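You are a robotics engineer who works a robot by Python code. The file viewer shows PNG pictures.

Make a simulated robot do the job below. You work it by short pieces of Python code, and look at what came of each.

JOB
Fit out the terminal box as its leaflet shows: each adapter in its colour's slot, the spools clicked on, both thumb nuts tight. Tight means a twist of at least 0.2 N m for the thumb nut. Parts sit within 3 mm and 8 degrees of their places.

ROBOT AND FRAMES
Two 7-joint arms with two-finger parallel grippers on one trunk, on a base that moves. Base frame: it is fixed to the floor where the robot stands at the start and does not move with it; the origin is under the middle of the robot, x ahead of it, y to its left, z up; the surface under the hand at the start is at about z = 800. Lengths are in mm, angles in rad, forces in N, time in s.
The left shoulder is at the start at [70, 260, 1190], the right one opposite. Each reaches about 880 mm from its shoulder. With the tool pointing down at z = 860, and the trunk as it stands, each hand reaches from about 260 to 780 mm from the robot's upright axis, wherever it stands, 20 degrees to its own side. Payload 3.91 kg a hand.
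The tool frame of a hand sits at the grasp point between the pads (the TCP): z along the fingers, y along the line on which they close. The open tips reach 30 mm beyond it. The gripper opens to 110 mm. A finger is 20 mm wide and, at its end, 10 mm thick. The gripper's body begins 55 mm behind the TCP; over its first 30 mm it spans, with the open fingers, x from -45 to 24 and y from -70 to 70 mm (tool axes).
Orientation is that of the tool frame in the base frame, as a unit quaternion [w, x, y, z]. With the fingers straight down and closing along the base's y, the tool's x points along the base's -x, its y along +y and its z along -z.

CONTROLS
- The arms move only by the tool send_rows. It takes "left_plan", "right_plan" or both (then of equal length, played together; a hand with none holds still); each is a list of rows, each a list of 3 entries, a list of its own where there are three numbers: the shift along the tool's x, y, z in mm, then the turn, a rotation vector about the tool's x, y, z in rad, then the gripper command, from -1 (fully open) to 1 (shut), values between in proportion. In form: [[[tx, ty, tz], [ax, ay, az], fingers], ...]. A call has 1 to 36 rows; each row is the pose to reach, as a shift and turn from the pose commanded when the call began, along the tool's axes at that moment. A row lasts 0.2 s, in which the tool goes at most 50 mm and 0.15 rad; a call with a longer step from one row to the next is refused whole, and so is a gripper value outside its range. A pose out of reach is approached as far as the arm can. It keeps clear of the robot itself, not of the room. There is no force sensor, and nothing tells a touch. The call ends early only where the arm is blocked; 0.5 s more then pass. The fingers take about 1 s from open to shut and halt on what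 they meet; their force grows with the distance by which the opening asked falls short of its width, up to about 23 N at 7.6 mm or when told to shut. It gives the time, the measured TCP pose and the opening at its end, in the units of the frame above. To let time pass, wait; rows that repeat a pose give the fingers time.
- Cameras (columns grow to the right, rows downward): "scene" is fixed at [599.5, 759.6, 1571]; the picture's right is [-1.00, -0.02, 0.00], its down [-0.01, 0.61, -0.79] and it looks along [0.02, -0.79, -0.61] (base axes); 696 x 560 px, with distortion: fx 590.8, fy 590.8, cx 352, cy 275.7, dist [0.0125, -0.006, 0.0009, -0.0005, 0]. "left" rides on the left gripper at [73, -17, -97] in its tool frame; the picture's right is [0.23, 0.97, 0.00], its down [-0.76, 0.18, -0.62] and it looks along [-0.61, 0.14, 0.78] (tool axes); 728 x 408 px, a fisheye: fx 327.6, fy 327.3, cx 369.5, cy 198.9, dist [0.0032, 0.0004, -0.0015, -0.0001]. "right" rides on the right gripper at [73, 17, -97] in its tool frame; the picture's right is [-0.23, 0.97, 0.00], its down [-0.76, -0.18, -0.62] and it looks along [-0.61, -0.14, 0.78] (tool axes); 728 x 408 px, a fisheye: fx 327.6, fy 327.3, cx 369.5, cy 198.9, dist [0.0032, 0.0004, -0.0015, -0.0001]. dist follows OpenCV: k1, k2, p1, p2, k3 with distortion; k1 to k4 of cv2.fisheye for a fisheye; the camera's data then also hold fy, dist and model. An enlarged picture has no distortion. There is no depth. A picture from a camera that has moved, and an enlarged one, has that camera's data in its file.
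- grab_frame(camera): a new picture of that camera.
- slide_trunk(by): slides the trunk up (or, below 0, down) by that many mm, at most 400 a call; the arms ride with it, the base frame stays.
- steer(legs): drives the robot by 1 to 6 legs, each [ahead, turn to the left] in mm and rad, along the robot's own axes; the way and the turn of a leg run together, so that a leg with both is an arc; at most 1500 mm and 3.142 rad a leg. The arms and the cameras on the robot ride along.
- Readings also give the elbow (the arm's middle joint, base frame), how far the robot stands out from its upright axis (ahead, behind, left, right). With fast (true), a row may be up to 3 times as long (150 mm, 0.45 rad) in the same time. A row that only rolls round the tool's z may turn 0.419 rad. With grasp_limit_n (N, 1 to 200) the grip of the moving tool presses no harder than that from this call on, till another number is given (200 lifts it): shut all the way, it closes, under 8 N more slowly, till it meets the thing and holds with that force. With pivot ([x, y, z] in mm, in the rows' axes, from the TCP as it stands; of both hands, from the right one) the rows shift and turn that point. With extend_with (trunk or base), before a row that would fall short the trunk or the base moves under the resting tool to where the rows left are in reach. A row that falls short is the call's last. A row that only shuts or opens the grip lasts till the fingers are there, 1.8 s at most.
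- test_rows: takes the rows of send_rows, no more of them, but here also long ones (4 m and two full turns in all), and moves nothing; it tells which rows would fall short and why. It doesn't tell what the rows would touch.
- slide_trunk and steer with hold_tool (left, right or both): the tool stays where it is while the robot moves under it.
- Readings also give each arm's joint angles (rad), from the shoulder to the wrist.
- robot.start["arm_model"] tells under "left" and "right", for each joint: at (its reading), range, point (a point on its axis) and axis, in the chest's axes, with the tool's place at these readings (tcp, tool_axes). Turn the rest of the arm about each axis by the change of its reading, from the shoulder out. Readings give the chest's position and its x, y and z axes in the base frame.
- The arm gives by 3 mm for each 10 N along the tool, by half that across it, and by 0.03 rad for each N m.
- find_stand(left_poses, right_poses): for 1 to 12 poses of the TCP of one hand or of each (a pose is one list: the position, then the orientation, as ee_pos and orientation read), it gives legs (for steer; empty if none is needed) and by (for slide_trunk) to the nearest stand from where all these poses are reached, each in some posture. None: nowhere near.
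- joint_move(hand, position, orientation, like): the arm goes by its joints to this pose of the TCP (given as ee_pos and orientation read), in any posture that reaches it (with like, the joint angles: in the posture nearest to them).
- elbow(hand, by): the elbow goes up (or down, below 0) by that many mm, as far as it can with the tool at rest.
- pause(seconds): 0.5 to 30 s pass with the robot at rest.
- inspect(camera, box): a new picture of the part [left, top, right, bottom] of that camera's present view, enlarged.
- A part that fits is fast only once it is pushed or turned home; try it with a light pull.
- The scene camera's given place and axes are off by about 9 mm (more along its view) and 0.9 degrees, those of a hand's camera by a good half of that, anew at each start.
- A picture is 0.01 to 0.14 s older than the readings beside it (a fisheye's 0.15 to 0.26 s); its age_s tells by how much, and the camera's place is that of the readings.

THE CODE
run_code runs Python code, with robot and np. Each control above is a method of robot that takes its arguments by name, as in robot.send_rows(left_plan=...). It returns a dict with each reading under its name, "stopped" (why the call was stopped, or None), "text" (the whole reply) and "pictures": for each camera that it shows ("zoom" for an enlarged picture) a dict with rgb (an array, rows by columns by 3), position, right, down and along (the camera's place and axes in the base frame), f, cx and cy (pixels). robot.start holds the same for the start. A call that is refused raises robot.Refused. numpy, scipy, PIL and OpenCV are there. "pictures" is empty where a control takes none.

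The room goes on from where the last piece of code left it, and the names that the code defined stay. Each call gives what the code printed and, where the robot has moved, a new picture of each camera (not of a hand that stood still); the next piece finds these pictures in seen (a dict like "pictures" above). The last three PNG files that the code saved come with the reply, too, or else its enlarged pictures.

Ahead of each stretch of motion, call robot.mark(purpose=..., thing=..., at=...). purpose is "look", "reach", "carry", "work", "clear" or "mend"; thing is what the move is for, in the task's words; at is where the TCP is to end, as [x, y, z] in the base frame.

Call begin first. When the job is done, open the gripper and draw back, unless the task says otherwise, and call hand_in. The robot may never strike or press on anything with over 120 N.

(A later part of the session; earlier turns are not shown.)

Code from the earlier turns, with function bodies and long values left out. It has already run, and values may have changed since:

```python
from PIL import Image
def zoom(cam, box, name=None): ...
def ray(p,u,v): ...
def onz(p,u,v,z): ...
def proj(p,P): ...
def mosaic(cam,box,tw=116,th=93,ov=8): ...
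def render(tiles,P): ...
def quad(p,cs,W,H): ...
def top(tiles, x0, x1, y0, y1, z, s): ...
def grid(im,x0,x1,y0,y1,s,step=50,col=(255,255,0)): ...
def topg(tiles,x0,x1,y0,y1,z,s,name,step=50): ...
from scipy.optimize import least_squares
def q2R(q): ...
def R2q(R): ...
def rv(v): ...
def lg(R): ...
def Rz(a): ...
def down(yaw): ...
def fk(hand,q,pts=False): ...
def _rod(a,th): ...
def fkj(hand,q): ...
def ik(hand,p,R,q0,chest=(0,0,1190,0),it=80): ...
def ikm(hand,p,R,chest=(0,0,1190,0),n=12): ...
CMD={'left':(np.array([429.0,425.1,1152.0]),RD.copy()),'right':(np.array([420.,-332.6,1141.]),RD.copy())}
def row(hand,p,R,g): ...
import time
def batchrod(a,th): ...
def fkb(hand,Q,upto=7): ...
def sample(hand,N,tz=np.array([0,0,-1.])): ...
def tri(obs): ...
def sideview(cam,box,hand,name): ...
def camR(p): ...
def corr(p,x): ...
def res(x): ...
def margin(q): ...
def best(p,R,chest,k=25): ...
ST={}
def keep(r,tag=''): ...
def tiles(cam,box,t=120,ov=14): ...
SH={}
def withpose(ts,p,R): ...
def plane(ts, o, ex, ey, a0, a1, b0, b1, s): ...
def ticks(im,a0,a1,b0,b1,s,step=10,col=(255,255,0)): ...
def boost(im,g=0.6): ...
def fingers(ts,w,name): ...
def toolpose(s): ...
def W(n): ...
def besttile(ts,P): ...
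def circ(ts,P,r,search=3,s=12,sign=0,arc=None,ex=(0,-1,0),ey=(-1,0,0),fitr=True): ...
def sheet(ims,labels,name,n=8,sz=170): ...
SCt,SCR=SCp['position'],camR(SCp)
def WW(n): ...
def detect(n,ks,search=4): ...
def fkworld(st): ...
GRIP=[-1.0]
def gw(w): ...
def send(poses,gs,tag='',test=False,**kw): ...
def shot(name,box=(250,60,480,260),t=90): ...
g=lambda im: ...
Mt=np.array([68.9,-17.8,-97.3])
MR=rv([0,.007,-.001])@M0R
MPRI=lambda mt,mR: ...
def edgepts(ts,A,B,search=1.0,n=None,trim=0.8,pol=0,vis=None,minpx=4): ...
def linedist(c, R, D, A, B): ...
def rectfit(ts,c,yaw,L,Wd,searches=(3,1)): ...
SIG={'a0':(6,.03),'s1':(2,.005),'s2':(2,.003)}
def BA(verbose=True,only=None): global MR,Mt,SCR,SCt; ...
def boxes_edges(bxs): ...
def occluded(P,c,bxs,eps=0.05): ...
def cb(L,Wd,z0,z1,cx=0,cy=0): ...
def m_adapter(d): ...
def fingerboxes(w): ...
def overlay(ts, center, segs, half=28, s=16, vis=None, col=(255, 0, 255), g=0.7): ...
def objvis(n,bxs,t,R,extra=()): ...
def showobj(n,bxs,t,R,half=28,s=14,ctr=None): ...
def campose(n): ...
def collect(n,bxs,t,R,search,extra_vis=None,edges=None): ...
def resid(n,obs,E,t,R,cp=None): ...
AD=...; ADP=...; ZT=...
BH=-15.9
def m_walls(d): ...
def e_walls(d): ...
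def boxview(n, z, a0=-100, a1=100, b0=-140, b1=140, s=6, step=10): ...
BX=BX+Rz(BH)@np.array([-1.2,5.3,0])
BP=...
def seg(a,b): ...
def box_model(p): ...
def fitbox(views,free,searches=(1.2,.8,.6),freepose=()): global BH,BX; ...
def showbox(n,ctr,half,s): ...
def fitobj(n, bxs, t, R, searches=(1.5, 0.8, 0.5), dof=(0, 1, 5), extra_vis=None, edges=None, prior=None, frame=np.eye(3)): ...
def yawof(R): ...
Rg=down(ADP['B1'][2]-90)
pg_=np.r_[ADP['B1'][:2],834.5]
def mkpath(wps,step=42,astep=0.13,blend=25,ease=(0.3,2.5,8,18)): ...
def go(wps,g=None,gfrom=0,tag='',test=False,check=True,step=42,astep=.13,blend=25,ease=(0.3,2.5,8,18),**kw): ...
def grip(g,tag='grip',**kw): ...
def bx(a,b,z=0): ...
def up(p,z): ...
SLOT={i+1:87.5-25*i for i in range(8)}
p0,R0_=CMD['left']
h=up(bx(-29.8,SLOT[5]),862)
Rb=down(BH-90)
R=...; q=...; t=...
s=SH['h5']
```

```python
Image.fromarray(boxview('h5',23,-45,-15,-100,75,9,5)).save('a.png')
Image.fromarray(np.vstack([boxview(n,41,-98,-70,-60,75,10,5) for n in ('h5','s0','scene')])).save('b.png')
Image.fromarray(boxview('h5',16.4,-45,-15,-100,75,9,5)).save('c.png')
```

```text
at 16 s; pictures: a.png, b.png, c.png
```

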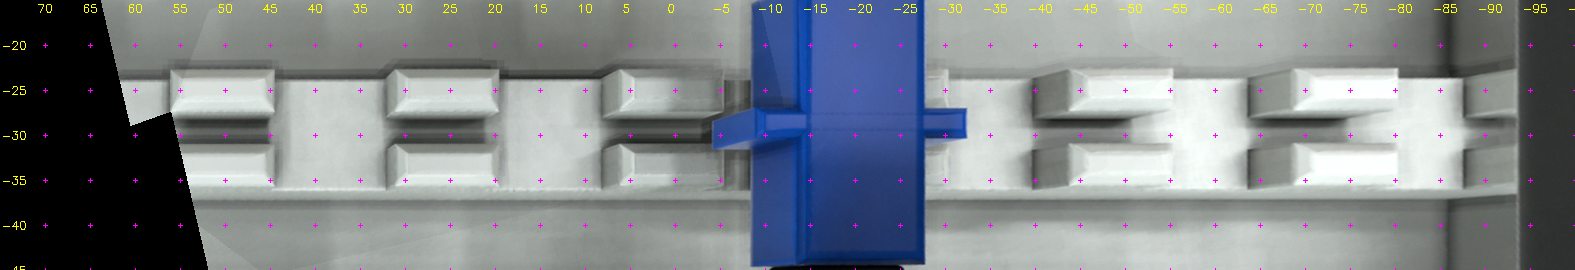

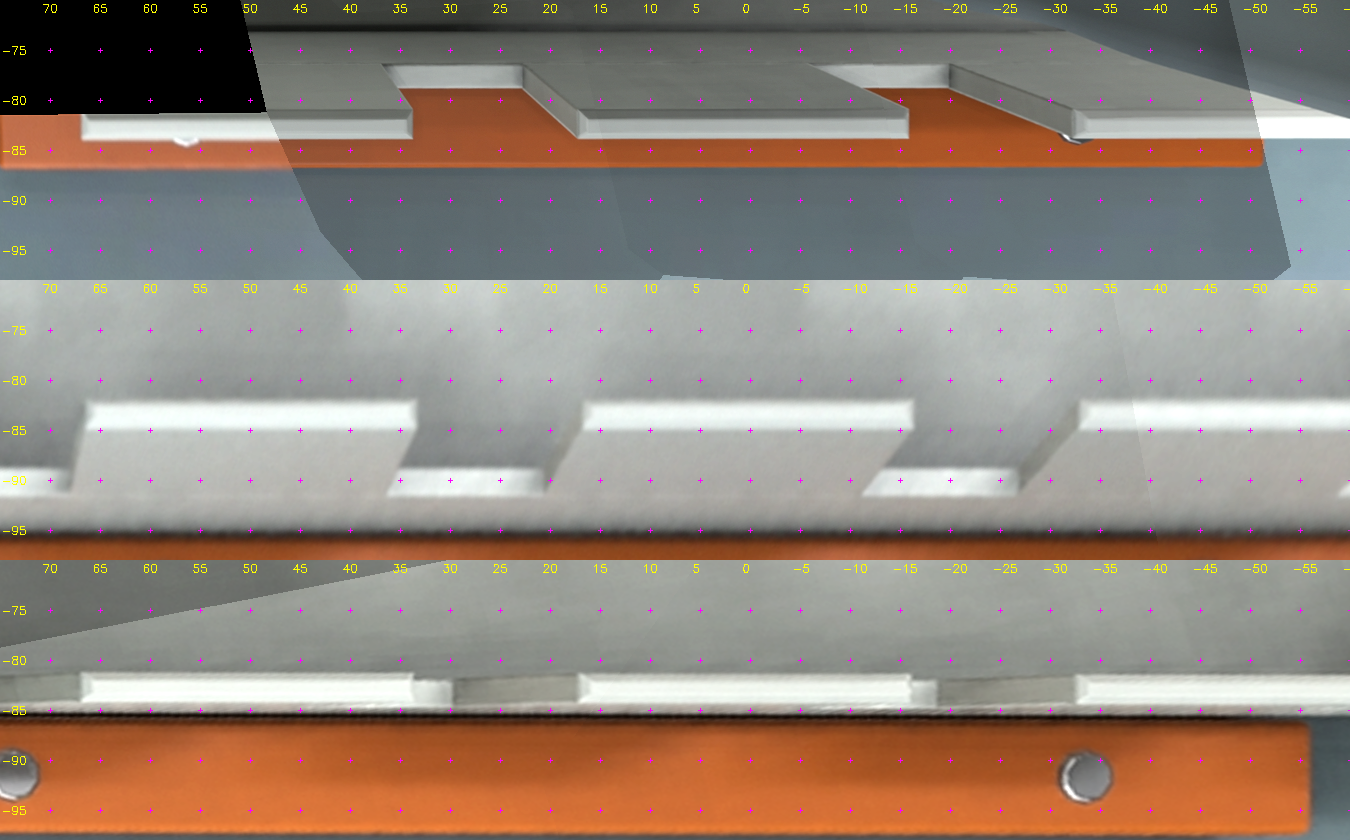

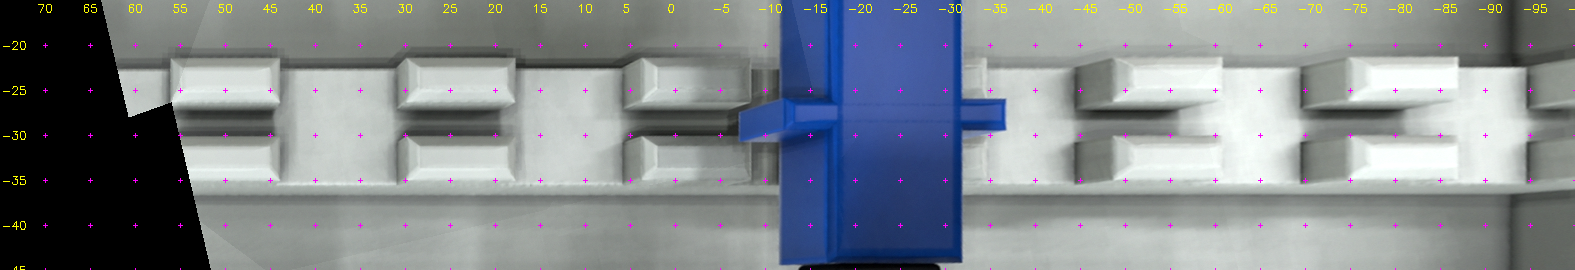

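```python
BP.update(ts=22.0,tl=11.4,tg=3.6,rw=13.,tp=25.,H2=40.3,ch=1.4)
_bm=box_model
def box_model(p):
    B,E=_bm(dict(p,th=p['ts']+.7)); a=p['D']/2
    E2=[]
    for A,Bq in E:
        if A[0]<-a+p['t']+.01 and Bq[0]<-a+p['t']+.01 and abs(A[2]-p['H'])<1e-6 and abs(Bq[2]-p['H'])<1e-6:
            A=A.copy();Bq=Bq.copy();A[2]=Bq[2]=p['H2']
        E2.append((A,Bq))
    for k in range(9):
        y=(k-4)*p['tp']
        for sg in(1,-1):
            a0,a1=p['ra']+sg*p['tg']/2,p['ra']+sg*p['rw']/2
            E2+=[seg([aa,y-p['tl']/2+.5,p['ts']],[aa,y+p['tl']/2-.5,p['ts']]) for aa in(a0,a1)]
            E2+=[seg([a0,y+s2*p['tl']/2,p['ts']],[a1,y+s2*p['tl']/2,p['ts']]) for s2 in(1,-1) if abs(y+s2*6)<103]
    return B,E2
PLACED={}   # name -> boxes in box frame (occluders)
HELD={}     # shot -> boxes in tool frame
def extravis(n):
    R=Rz(BH); c=campose(n)[0]; pb=[b for k,v in PLACED.items() if n in v[1] or not v[1] or n not in v[2] for b in v[0]] if n not in('scene','s0','s1','s2','a0','h5') else []
    hb=HELD.get(n,[])
    def f(P):
        if pb and occluded(R.T@(P-BX),R.T@(c-BX),pb,-.6): return False
        if hb and occluded(SH[n]['R'].T@(P-SH[n]['p']),Mt,hb,-.8): return False
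        return True
    return f
def toolboxes(bxs,t,R):
    out=[]
    for lo,hi in bxs:
        C=np.array([[x,y,z] for x in(lo[0],hi[0]) for y in(lo[1],hi[1]) for z in(lo[2],hi[2])])@R.T+t; out.append((C.min(0),C.max(0)))
    return out
RAD=rv([np.pi,0,0])@Rz(90)
HELD['h5']=toolboxes(m_adapter(AD),np.array([-.46,-.15,31.7]),RAD)
def jointbox(views,free,searches=(1.2,.7,.5)):
    global BX,BH,SCt,SCR
    for search in searches:
        B,E=box_model(BP); ob={n:collect(n,B,BX,Rz(BH),search,extravis(n),edges=E) for n in views}
        base={n:((SCt.copy(),SCR.copy()) if n=='scene' else (SH[n]['p'].copy(),SH[n]['R'].copy())) for n in views}
        nf=len(free)
        def poses(x): return {n:(base[n][0]+d[:3],rv(d[3:]/100)@base[n][1]) for n,d in zip(views,x[3+nf+1:].reshape(-1,6))}
        def f(x):
            p=dict(BP); p.update(zip(free,x[4:4+nf])); E=box_model(p)[1]; t=x[:3]; R=Rz(x[3]); r=[]
            for n,(pp,RR) in poses(x).items():
                cp=(pp,RR) if n=='scene' else (pp+RR@Mt,RR@MR)
                wgt=1/np.hypot(1,np.linalg.norm(cp[0]-t)/300)
                r.append(wgt*resid(n,ob[n],E,t,R,cp))
            pr=[]
            for n,(pp,RR) in poses(x).items():
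                if n=='scene': pr+=[(pp-base[n][0])/3,lg(RR@base[n][1].T)/.003]
                else:
                    sg=SIG.get(n,(.6,.0016)); pr+=[(pp-SH[n]['p0'])/sg[0],lg(RR@SH[n]['R0'].T)/sg[1]]
            r=np.concatenate(r); r=np.sign(r)*.15*np.sqrt(np.log1p((r/.15)**2))
            return np.r_[r/.25,np.concatenate(pr)]
        s=least_squares(f,np.r_[BX,BH,[BP[k] for k in free],np.zeros(6*len(views))],max_nfev=12)
        BX=s.x[:3].copy();BH=s.x[3];BP.update(zip(free,map(float,s.x[4:4+nf])))
        for n,(pp,RR) in poses(s.x).items():
            if n=='scene': SCt,SCR=pp,RR
            else: SH[n]['p'],SH[n]['R']=pp,RR
    print(BX,BH,{k:round(v,2) for k,v in BP.items()})
    for n in views:
        if n!='scene': print(n,SH[n]['p']-SH[n]['p0'],1e3*lg(SH[n]['R']@SH[n]['R0'].T))
SH['h5']['p']=SH['h5']['p0']+Rz(BH)@[-.6,0,0]
t0=time.time()
jointbox(['scene','s0','s1','h5'],['D','W','t','ra','rw','rh','pa','pL','pW','ph','lw','lo','lh','tl','nz','np_','nw','ts','tg','H2'])
print(time.time()-t0)
Image.fromarray(showbox('h5',[-25,SLOT[5]+5,20],(110,70),7)).save('b.png')
```

```text
[556.903 246.288 802.445] -15.713999394481947 {'D': 170.03, 'W': 220.04, 'H': 40.99, 't': 2.96, 'fl': 3.0, 'ra': -29.92, 'rw': 12.91, 'rh': 16.72, 'pa': 42.01, 'pL': 59.65, 'pW': 27.74, 'ph': 6.03, 'lw': 23.84, 'lo': 133.88, 'lh': 40.79, 'tp': 25.0, 'tl': 11.28, 'th': 23.2, 'tg': 3.69, 'nz': 21.04, 'np_': 50.04, 'nw': 16.52, 'ts': 22.74, 'H2': 40.32, 'ch': 1.4}
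s0 [0.19  0.385 0.577] [-0.03   0.446  1.357]
s1 [ 0.037 -1.733  0.586] [ 1.97  -1.649 -1.188]
h5 [-0.214 -0.237 -0.609] [ 0.824 -0.523 -0.492]
97.12275528907776
at 16 s; pictures: b.png
```

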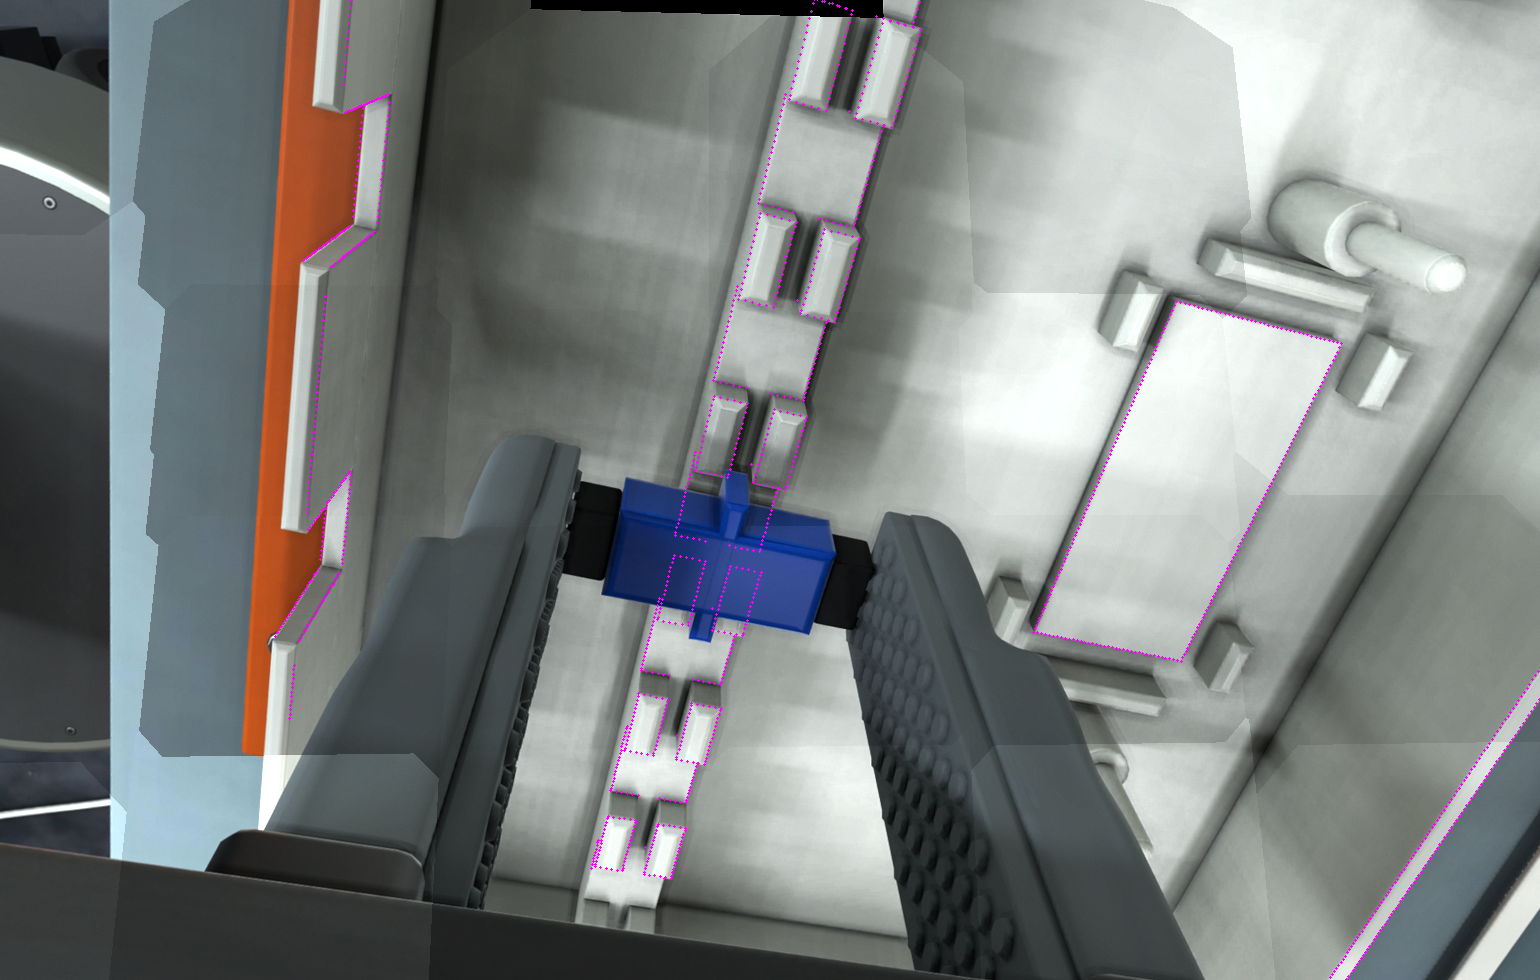

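```python
AD=AD*1.0035; ZT=BX[2]
def occluded(P,c,bxs,eps=0.05):
    if not len(bxs): return False
    A=bxs if isinstance(bxs,np.ndarray) else np.array(bxs)
    d=c-P; d=np.where(abs(d)<1e-9,1e-9,d)
    t1=(A[:,0]+eps-P)/d;t2=(A[:,1]-eps-P)/d
    return bool((np.maximum(t1,t2).min(1)>np.maximum(np.minimum(t1,t2).max(1),0)).any())
def objvis(n,bxs,t,R):
    bxs=np.array(bxs)
    if n=='scene' or n.startswith('sc'): c=SCt; return lambda P: not occluded(R.T@(P-t),R.T@(c-t),bxs)
    s=SH[n]; c=s['p']+s['R']@Mt; fb=np.array(fingerboxes(s['st']['left_width']))
    return lambda P: not occluded(R.T@(P-t),R.T@(c-t),bxs) and not occluded(s['R'].T@(P-s['p']),Mt,fb)
_tc={}
def besttile(ts,P):
    k=id(ts)
    if k not in _tc or _tc[k][0] is not ts:
        if len(_tc)>20: _tc.clear()
        _tc[k]=(ts,np.array([[t['f'],t['cx'],t['cy'],t['rgb'].shape[1],t['rgb'].shape[0]] for t in ts]),np.stack([ts[0]['right'],ts[0]['down'],ts[0]['along']]))
    _,A,R=_tc[k]; c=R@(np.array(P)-ts[0]['position'])
    if c[2]<=0: return None,-1
    u=A[:,0]*c[0]/c[2]+A[:,1]; v=A[:,0]*c[1]/c[2]+A[:,2]
    m=np.minimum(np.minimum(u,v),np.minimum(A[:,3]-u,A[:,4]-v))/A[:,0]; i=int(m.argmax()); return ts[i],m[i]
def packobs(obs,E):
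    D=np.vstack([o[1] for o in obs]); w=np.sqrt(np.concatenate([o[2] for o in obs]))
    A=np.vstack([np.tile(E[o[0]][0],(len(o[1]),1)) for o in obs]); B=np.vstack([np.tile(E[o[0]][1],(len(o[1]),1)) for o in obs])
    return D,w,A,(B-A)/np.linalg.norm(B-A,axis=1,keepdims=True)
def presid(pk,t,R,c,Rc):
    D,w,A,e=pk; n=np.cross(D@(R.T@Rc).T,e); n/=np.linalg.norm(n,axis=1,keepdims=True); return w*(n*(A-R.T@(c-t))).sum(1)
def rob(r,s=.15): return np.sign(r)*s*np.sqrt(np.log1p((r/s)**2))
OFFS=np.zeros(3)
def locate(n,searches=(1.6,.8,.5),sp=.8,sr=.002,init=None):
    # hand pose against the box
    s=SH[n]; B,E=box_model(BP); R=Rz(BH); x=np.r_[s['p']-s['p0'] if init is None else init,np.zeros(3)]
    for search in searches:
        s['p']=s['p0']+x[:3]; s['R']=rv(x[3:]/100)@s['R0']
        pk=packobs(collect(n,B,BX,R,search,extravis(n),edges=E),E)
        def f(x):
            RR=rv(x[3:]/100)@s['R0']; return np.r_[rob(presid(pk,BX,R,s['p0']+x[:3]+RR@Mt,RR@MR))/.25,x[:3]/sp,x[3:]/100/sr]
        o=least_squares(f,x,max_nfev=25); x=o.x
    s['p']=s['p0']+x[:3]; s['R']=rv(x[3:]/100)@s['R0']; sd=np.sqrt(np.diag(np.linalg.inv(o.jac.T@o.jac)))
    print('locate',n,'vs reading',x[:3],10*x[3:],'vs cmd',s['p']-s['cmd'][0],1e3*lg(s['R']@s['cmd'][1].T),'n',len(o.fun),'med',round(float(np.median(abs(o.fun))*.25),3),'sd',sd[:3])
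def inhand(n,bxs,t0,R0_,searches=(2,1,.6),prior=(3,3,3,.5,.5,2),edges=None):
    s=SH[n]; t,R,q=fitobj(n,bxs,s['p']+s['R']@np.array(t0,float),s['R']@R0_,searches,dof=range(6),prior=prior,frame=s['R'],edges=edges)
    tt=s['R'].T@(t-s['p']); RR=s['R'].T@R; HELD[n]=toolboxes(bxs,tt,RR)
    print('inhand',n,tt,np.degrees(lg(RR@R0_.T)),q); return tt,RR
def inbox(n,tt,RR):
    s=SH[n]; R=Rz(BH); p=R.T@(s['p']+s['R']@tt-BX); Q=R.T@s['R']@RR
    if Q[0,0]<-.7: Q=Q@Rz(180)
    return p,np.degrees(lg(Q))
def aim(n,tt,RR,target,yaw=0,fixtilt=False):
    # commanded pose that puts the held part's origin at target (box frame), with its yaw (mod 180) equal to 'yaw'
    s=SH[n]; Q=Rz(BH+yaw).T@s['R']@RR
    if Q[0,0]<0: Q=Q@Rz(180)
    w=lg(Q); dR=Rz(-yawof(Q)) if not fixtilt else Rz(BH+yaw)@Q.T@Rz(BH+yaw).T
    Rn=dR@s['R']; pn=bx(*target)-Rn@tt
    return s['cmd'][0]+pn-s['p'],dR@s['cmd'][1]
t0=time.time()
tt,RR=inhand('h5',m_adapter(AD),[-.6,-.1,32],RAD); locate('h5'); print(inbox('h5',tt,RR),time.time()-t0)
pa_,Ra=aim('h5',tt,RR,(-29.92,SLOT[5],17.0)); print(pa_,pa_-CMD['left'][0])
robot.mark(purpose='carry',thing='blue adapter',at=list(pa_))
ps=[(pa_+[0,0,z],Ra) for z in (9.5,8.5,6.5,4,1.5,-.5,-1.5)]
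send(ps,[1]*len(ps),'in5')
shot('i5',(150,0,640,270),100)
tt2,RR2=inhand('i5',m_adapter(AD),tt,RR); locate('i5'); print(inbox('i5',tt2,RR2))
Image.fromarray(showbox('i5',[-28,SLOT[5],20],(45,32),14)).save('a.png')
```

```text
inhand h5 [-0.651 -0.097 32.088] [-0.494 -0.94   0.033] (180, 0.048)
locate h5 vs reading [-0.225 -0.25  -0.61 ] [ 0.969 -0.613 -0.423] vs cmd [-0.785  0.803  0.914] [ 5.653 -0.928  0.953] n 738 med 0.048 sd [0.033 0.042 0.054]
(array([-31.641, -12.446,  28.378]), array([-0.614, -0.458, -0.031])) 2.1427435874938965
[525.741 241.974 850.622] [  1.642  -0.518 -11.378]
in5 t 18.2 cmd [525.741 241.974 849.122] err [-1.641  0.326  2.378] [-2. -1. -2.] w 39.0 q [1.415, 1.29, -2.073, 2.016, -0.983, -0.304, 0.897] chest 1282.0
inhand i5 [-0.544 -0.041 31.566] [-0.212  0.734 -0.112] (179, 0.062)
locate i5 vs reading [ 0.245 -0.15  -0.405] [ 5.999 -0.874  1.006] vs cmd [-0.689  0.262  2.048] [ 5.279 -1.781 -1.094] n 585 med 0.055 sd [0.032 0.04  0.065]
(array([-29.597, -12.894,  17.157]), array([ 0.112, -0.723, -0.014]))
at 18 s; pictures: scene, left, a.png
```

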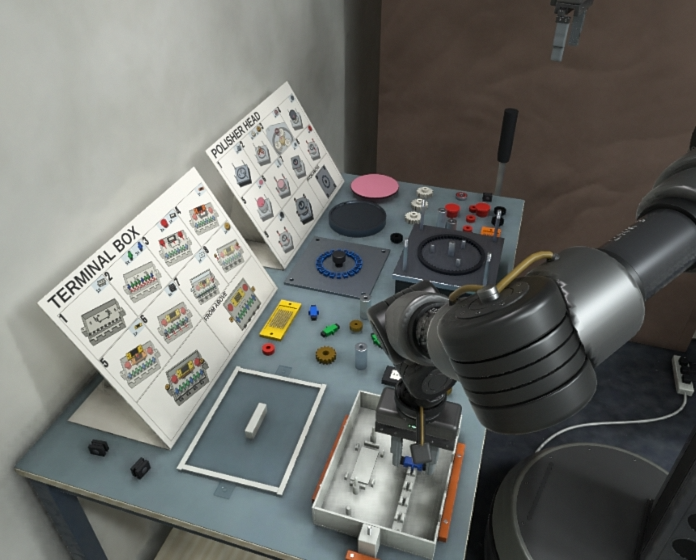

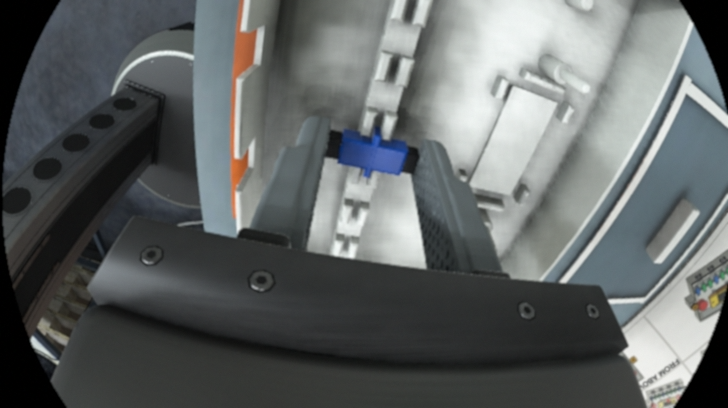

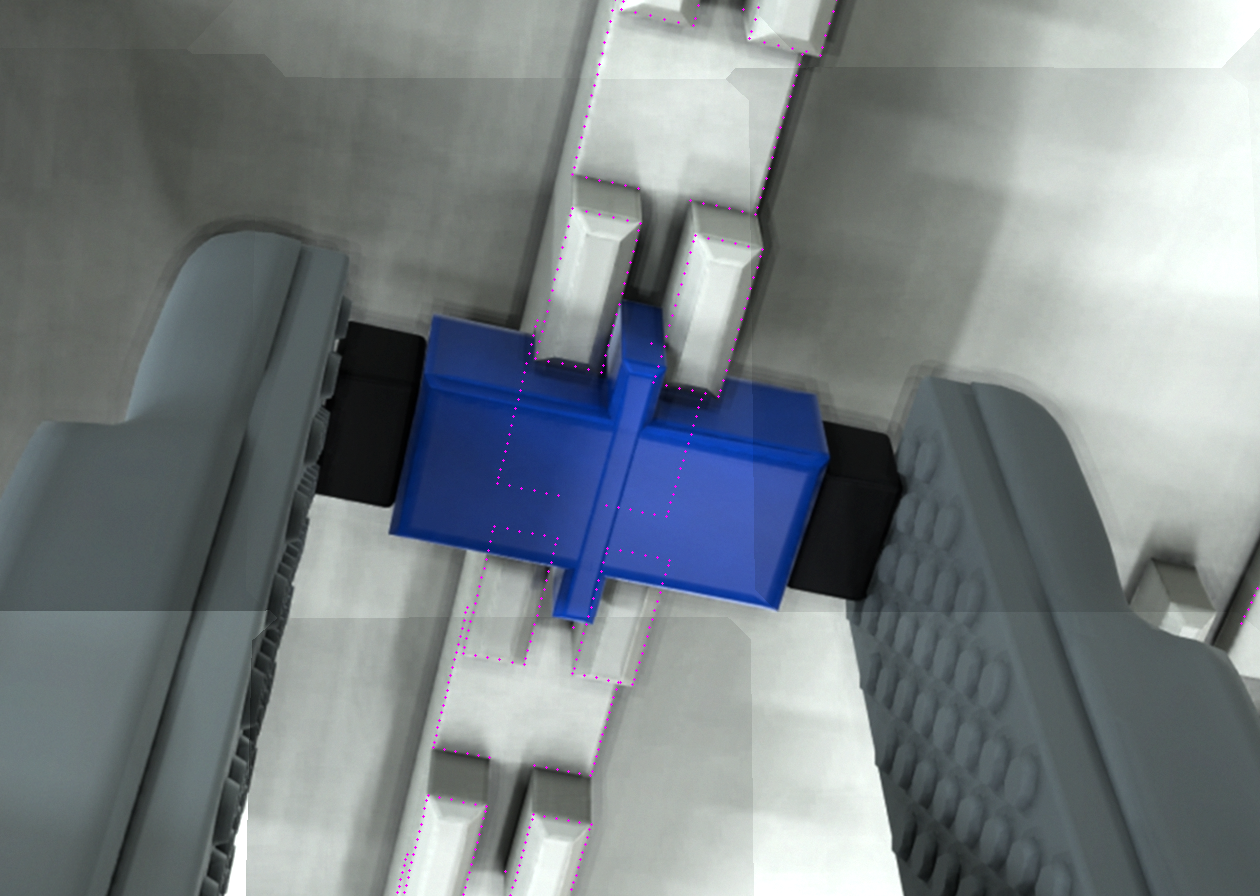

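```python
def extravis(n):
    R=Rz(BH); c=campose(n)[0]; pb=np.array([b for k,v in PLACED.items() if n in v[1] or n not in v[2] for b in v[0]]) if n not in('scene',) else []
    hb=np.array(HELD.get(n,[]))
    def f(P):
        if len(pb) and occluded(R.T@(P-BX),R.T@(c-BX),pb,-.8): return False
        if len(hb) and occluded(SH[n]['R'].T@(P-SH[n]['p']),Mt,hb,-.8): return False
        return True
    return f
def place(name,bxs,t,R=np.eye(3)): PLACED[name]=(toolboxes(bxs,np.array(t,float),R),[],list(SH))
place('ad5',m_adapter(AD),(-29.9,SLOT[5],17))
OFFS=np.array([-.75,.7,.7])
def tilt(yaw,deg): return down(yaw)@rv([0,np.radians(deg),0])
def adyaw(k):
    y=ADP[k][2]-90
    return y
def to_adapter(k,slot_left,lean=0):
    p0,R0_=CMD['left']
    robot.mark(purpose='clear',thing='adapter',at=list(up(p0,905)))
    grip(gw(54),'open')
    R=tilt(adyaw(k),lean); tip=np.r_[ADP[k][:2],ZT+19]; h=tip-30*R[:,2]-OFFS
    robot.mark(purpose='reach',thing=('green' if k[0]=='G' else 'blue')+' adapter',at=list(h-[0,0,17.5]))
    go([(up(p0,910),R0_),(up(h,910),R),(h,R)],tag='hover '+k)
    n='h'+k; shot(n,(270,70,480,230),85)
    t,Ro,q=fitobj(n,m_adapter(AD),np.r_[ADP[k][:2],ZT+.1],Rz(ADP[k][2]),(2,1,.6),dof=(0,1,2,5),prior=(5,5,1,5)); print('seen',t,yawof(Ro),q,'expected',ADP[k])
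    Image.fromarray(showobj(n,m_adapter(AD),t,Ro,(42,26),10)).save('a.png')
    return n,t,Ro
def grasp_adapter(n,t,Ro,k,slot,lean=0):
    s=SH[n]; dy=(yawof(Ro)-90-(yawof(s['R'])-180)+90)%180-90; R=Rz(dy)@s['cmd'][1]
    low=1.2+10*abs(np.sin(np.radians(lean)))
    Rt=Rz(dy)@s['R']; shift=(4.5-low)*Rt[:,2]/Rt[2,2]; shift[2]=0
    p=t+[0,0,low]-shift-30*Rt[:,2]+(s['cmd'][0]-s['p'])
    ps=mkpath([(p,R)],step=10,ease=(1,3)); 
    send(ps+[(p,R)],[GRIP[0]]*len(ps)+[1],'grasp '+k)
    if not 37.5<ST['left_width']<41: raise RuntimeError('grip')
    Rb=tilt(BH-90,lean); tt0=Rt.T@(t-(p-(s['cmd'][0]-s['p']))); tt0[1]=0; RR0=rv([0,-np.radians(lean),0])@RAD
    h=bx(-29.92,SLOT[slot],28)-Rb@tt0-OFFS
    robot.mark(purpose='carry',thing=('green' if k[0]=='G' else 'blue')+' adapter',at=list(h-[0,0,11]))
    go([(up(p,913),R),(up(h,913),Rb),(h,Rb)],tag='hover slot %d'%slot)
    m='h%d'%slot; shot(m,(150,0,640,270),100)
    tt,RR=inhand(m,m_adapter(AD),tt0,RR0); locate(m); print('in box',inbox(m,tt,RR),'want',SLOT[slot])
    Image.fromarray(np.hstack([showobj(m,m_adapter(AD),SH[m]['p']+SH[m]['R']@tt,SH[m]['R']@RR,(30,32),10),showbox(m,[-28,SLOT[slot],20],(50,32),10)])).save('a.png')
    return m,tt,RR
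def insert_adapter(m,tt,RR,slot):
    pa_,Ra=aim(m,tt,RR,(-29.92,SLOT[slot],17.0)); d=pa_-CMD['left'][0]; print('move',d)
    if np.linalg.norm(d[:2])>3.5: raise RuntimeError('far')
    ps=[(pa_+[0,0,z],Ra) for z in (-d[2]-1.5,8,6,3.5,1,-.6,-1.3)]
    send(ps,[1]*len(ps),'insert')
    n='i%d'%slot; shot(n,(150,0,640,270),100)
    tt2,RR2=inhand(n,m_adapter(AD),tt,RR); locate(n); p,a=inbox(n,tt2,RR2); print('SEATED?',p,a)
    Image.fromarray(showbox(n,[-28,SLOT[slot],20],(45,32),10)).save('b.png')
    if abs(p[2]-17)>0.7 or abs(p[1]-SLOT[slot])>1 or abs(p[0]+29.9)>1: raise RuntimeError('not seated')
    place('ad%d'%slot,m_adapter(AD),(-29.9,SLOT[slot],17))
G=to_adapter('G1',5)
```

```text
open t 19.1 cmd [525.741 241.974 849.122] err [-0.841  0.926 -1.322] [-3. -2. -2.] w 54.1 q [1.41, 1.29, -2.075, 2.014, -0.974, -0.307, 0.892] chest 1282.0
hover G1 t 22.0 cmd [506.179 -24.18  850.745] err [-0.179  1.18  -1.045] [ 6. -1.  0.] w 54.1 q [1.41, 0.564, -1.972, 1.848, -1.138, -0.258, 1.48] chest 1283.2
seen [505.301 -23.505 800.287] -17.462551295359443 (199, 0.059) expected [505.429 -23.48  -17.428]
at 22 s; pictures: scene, left, a.png
```

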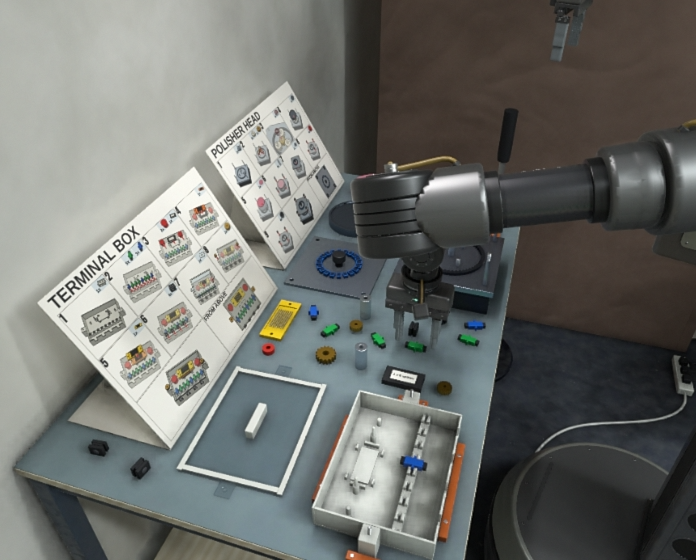

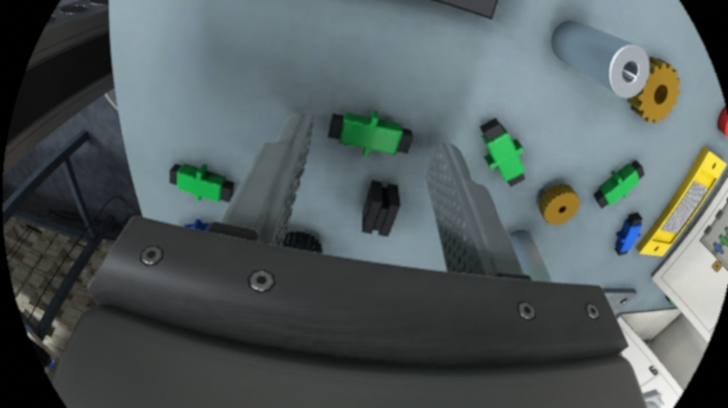

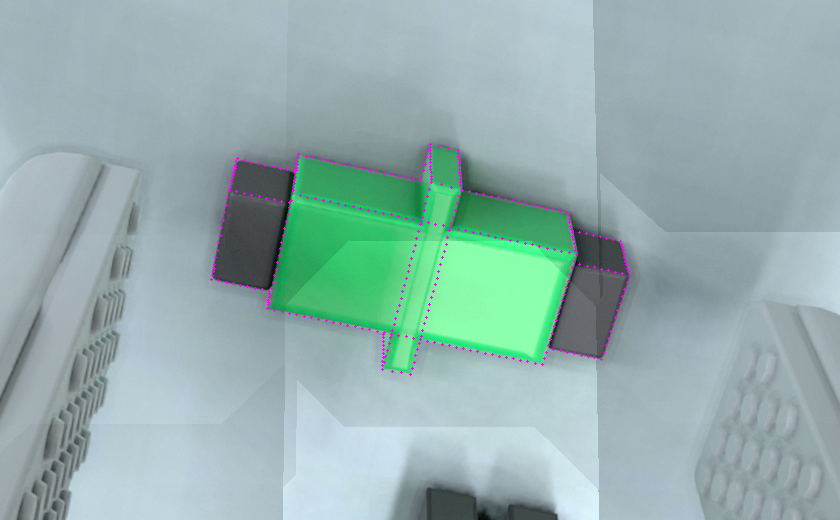

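```python
shot('gapA',(590,250,700,360),60)
H=grasp_adapter(*G,'G1',7)
topg(W('gapA'),740,980,-330,-150,812,5,'b.png',10)
```

```text
grasp G1 t 23.8 cmd [505.295 -24.618 831.831] err [ 0.105  0.618 -0.531] [ 6. -1.  2.] w 39.1 q [1.372, 0.552, -1.977, 1.805, -1.11, -0.278, 1.447] chest 1283.2
hover slot 7 t 26.5 cmd [511.932 193.556 860.944] err [ 0.168  0.444 -0.144] [ 1. -2. -2.] w 39.1 q [1.463, 1.175, -2.084, 2.103, -1.045, -0.333, 1.1] chest 1278.1
inhand h7 [ 0.09  -0.068 30.807] [-0.542 -1.415 -0.254] (183, 0.057)
locate h7 vs reading [0.182 0.661 0.73 ] [ 0.35   0.106 -0.647] vs cmd [0.618 1.499 0.54 ] [ 2.852 -0.73  -2.753] n 558 med 0.048 sd [0.041 0.048 0.054]
in box (array([-28.889, -61.15 ,  28.233]), array([-1.247, -0.537,  0.095])) want -62.5
at 27 s; pictures: scene, left, a.png, b.png
```

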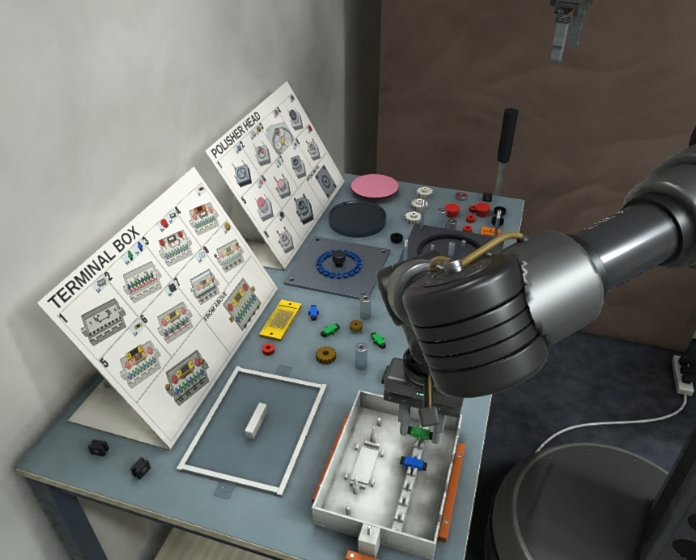

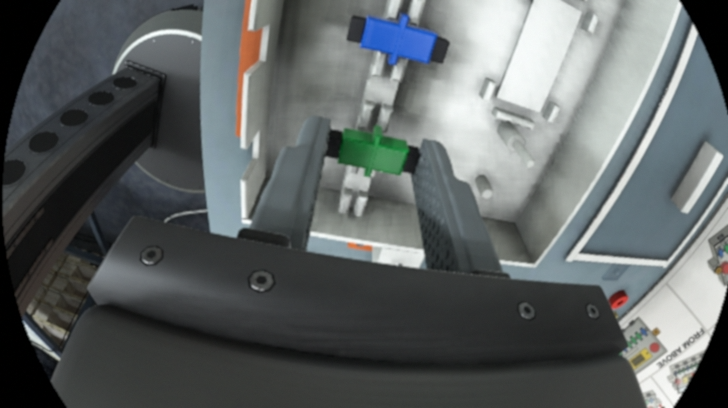

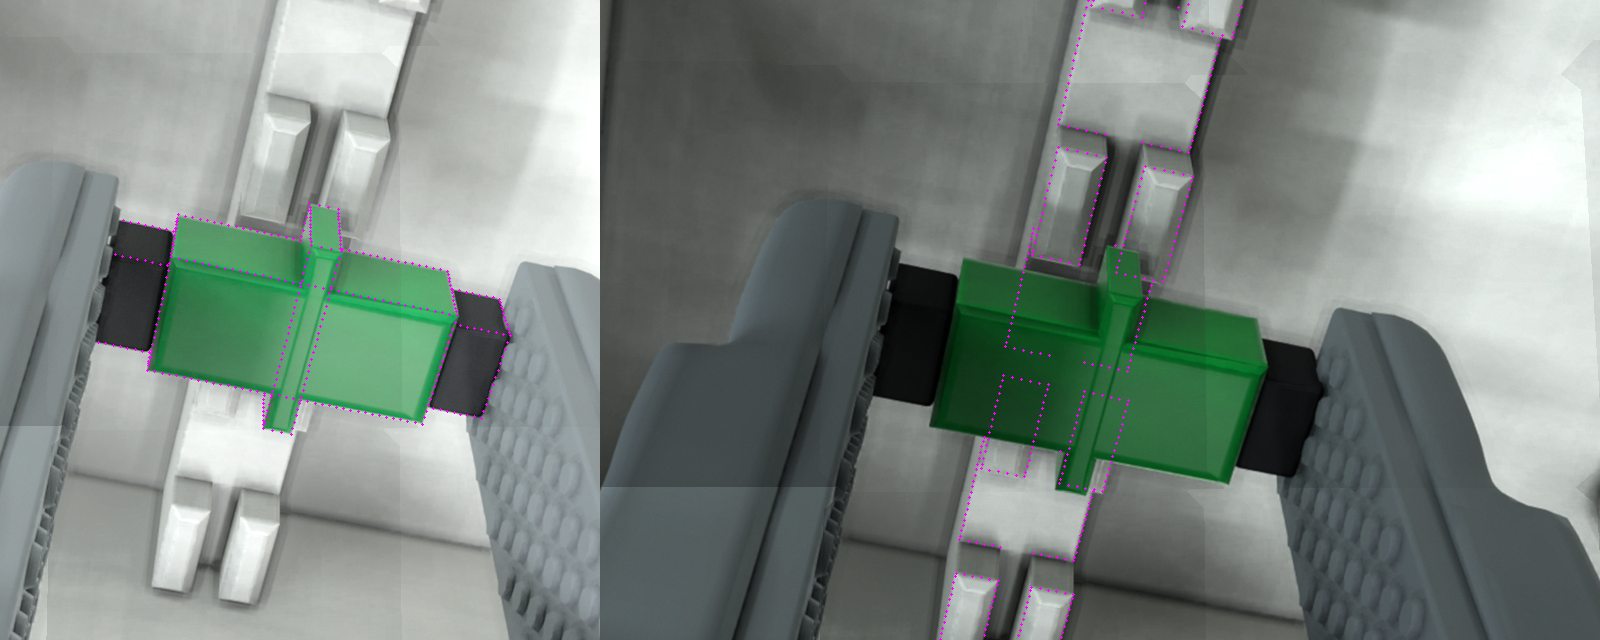

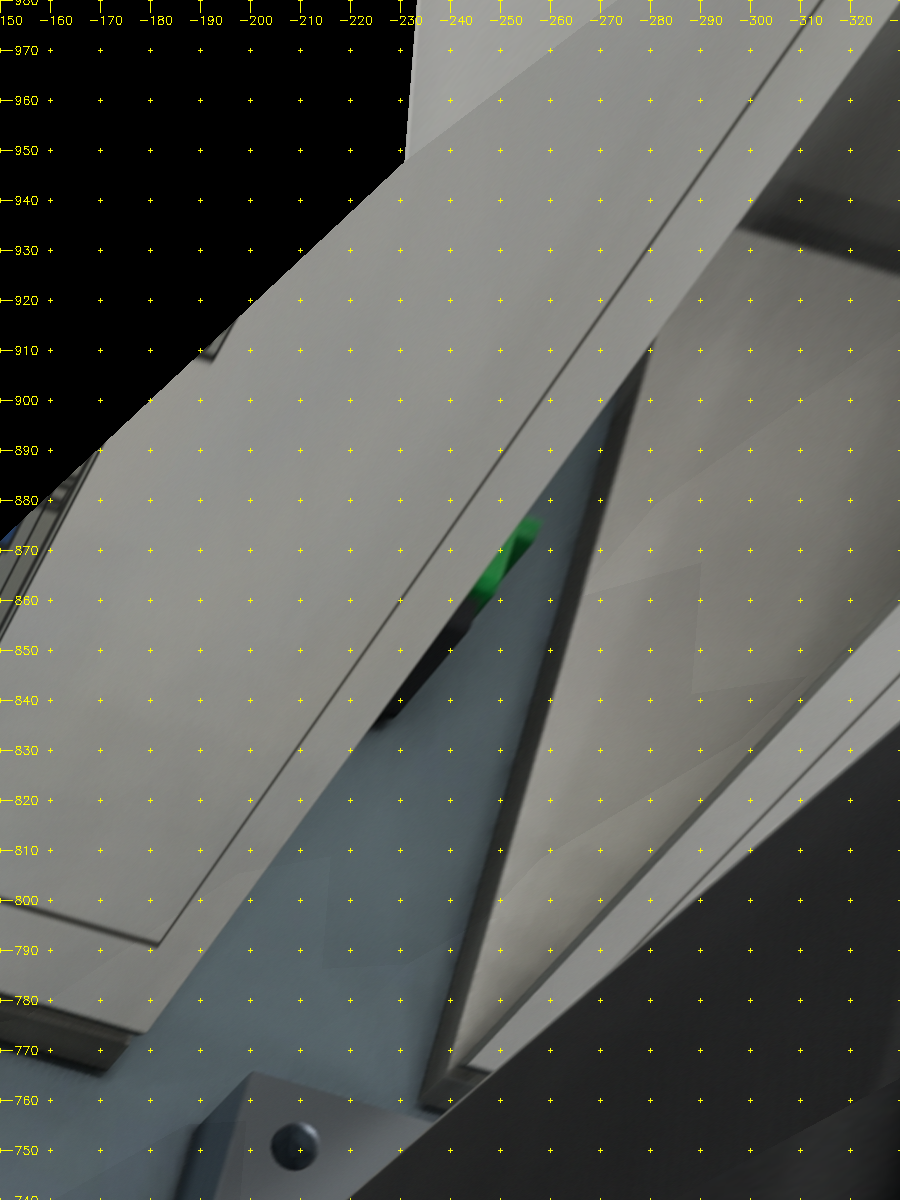

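```python
insert_adapter(*H,7)
OFFS=np.array([0,1.0,.5])
G=to_adapter('G2',7)
```

```text
move [ -1.358  -1.02  -11.233]
insert t 28.2 cmd [510.574 192.535 848.411] err [ 0.126 -0.035  1.389] [ 1. -2. -1.] w 39.1 q [1.429, 1.161, -2.087, 2.084, -1.016, -0.353, 1.089] chest 1277.9
inhand i7 [ 0.186 -0.053 30.802] [0.101 0.771 0.136] (183, 0.076)
locate i7 vs reading [ 0.279  0.547 -0.183] [ 0.548 -0.692  1.14 ] vs cmd [0.176 1.142 1.869] [ 2.8   -2.358  1.169] n 483 med 0.053 sd [0.036 0.043 0.07 ]
SEATED? [-30.185 -62.856  17.034] [-0.454 -0.528  0.08 ]
open t 29.0 cmd [510.574 192.535 848.411] err [-0.274  1.065 -1.111] [ 2. -3. -1.] w 54.1 q [1.428, 1.159, -2.087, 2.082, -1.014, -0.354, 1.087] chest 1277.5
hover G2 t 31.9 cmd [405.464 -45.24  850.945] err [ 1.636 -1.26  -1.545] [ 2. -3.  4.] w 54.1 q [1.405, 0.38, -2.035, 2.072, -1.175, -0.38, 1.73] chest 1281.4
seen [405.629 -44.335 801.09 ] -25.94500308276226 (199, 0.064) expected [405.464 -44.24  -25.976]
at 32 s; pictures: scene, left, b.png, a.png
```

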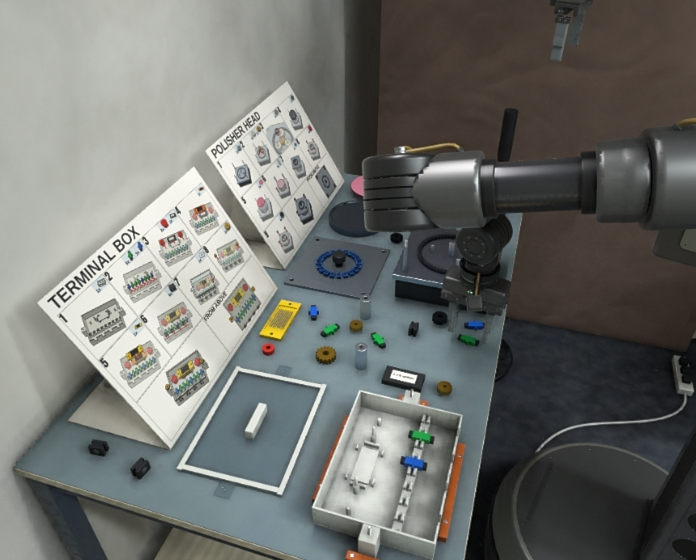

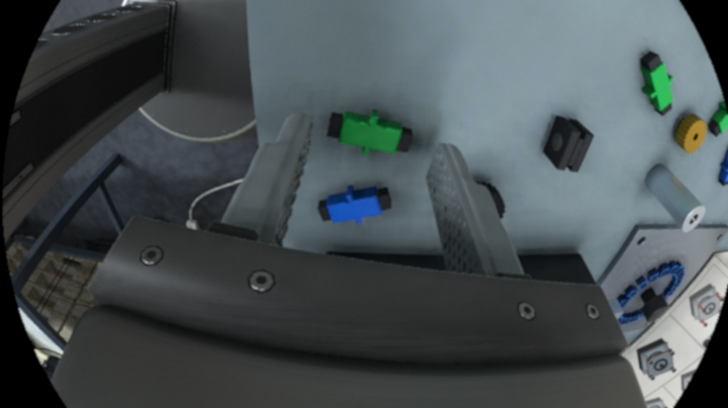

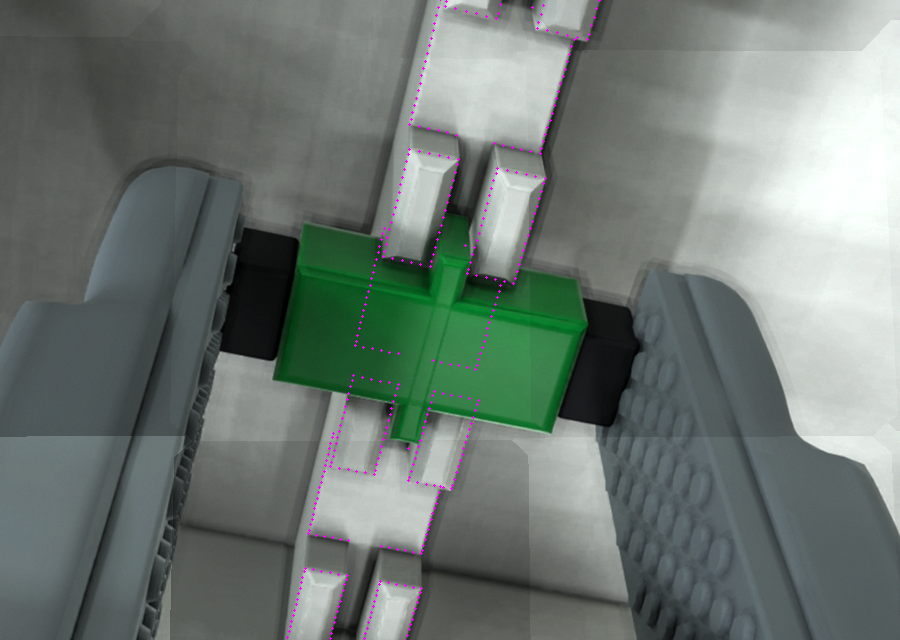

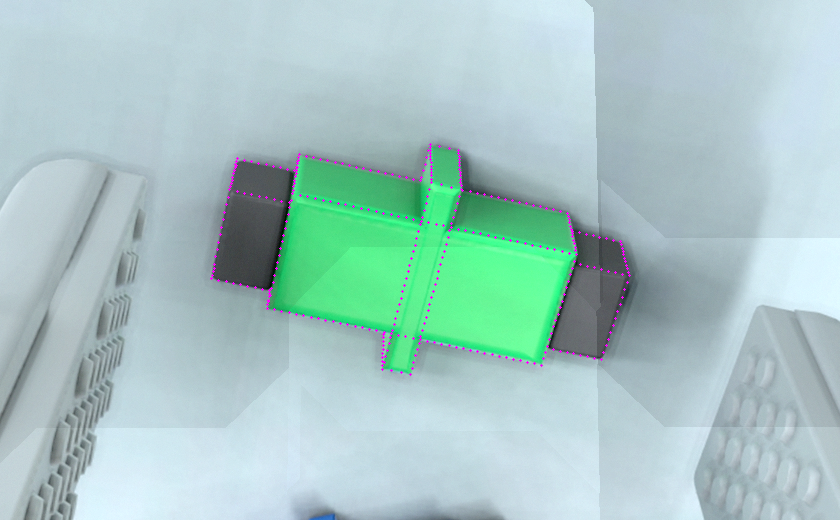

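```python
H=grasp_adapter(*G,'G2',6)
```

```text
grasp G2 t 33.8 cmd [404.562 -44.346 833.27 ] err [-1.262  0.046 -0.87 ] [ 4. -2. -0.] w 38.9 q [1.367, 0.377, -2.046, 2.035, -1.154, -0.412, 1.686] chest 1281.4
hover slot 6 t 36.9 cmd [517.95  217.31  861.145] err [ 1.95   2.09  -0.145] [ 1. -2.  3.] w 38.9 q [1.482, 1.236, -2.108, 2.08, -1.026, -0.316, 1.019] chest 1277.0
inhand h6 [-0.378 -0.072 31.34 ] [-0.518 -1.263 -0.62 ] (177, 0.068)
locate h6 vs reading [-0.684 -0.746  0.94 ] [ 1.025 -1.779  0.335] vs cmd [0.648 0.738 1.48 ] [ 2.689 -3.139  3.242] n 525 med 0.052 sd [0.041 0.044 0.074]
in box (array([-29.225, -37.829,  28.839]), array([-1.066, -0.653,  0.803])) want -37.5
at 37 s; pictures: scene, left, a.png
```

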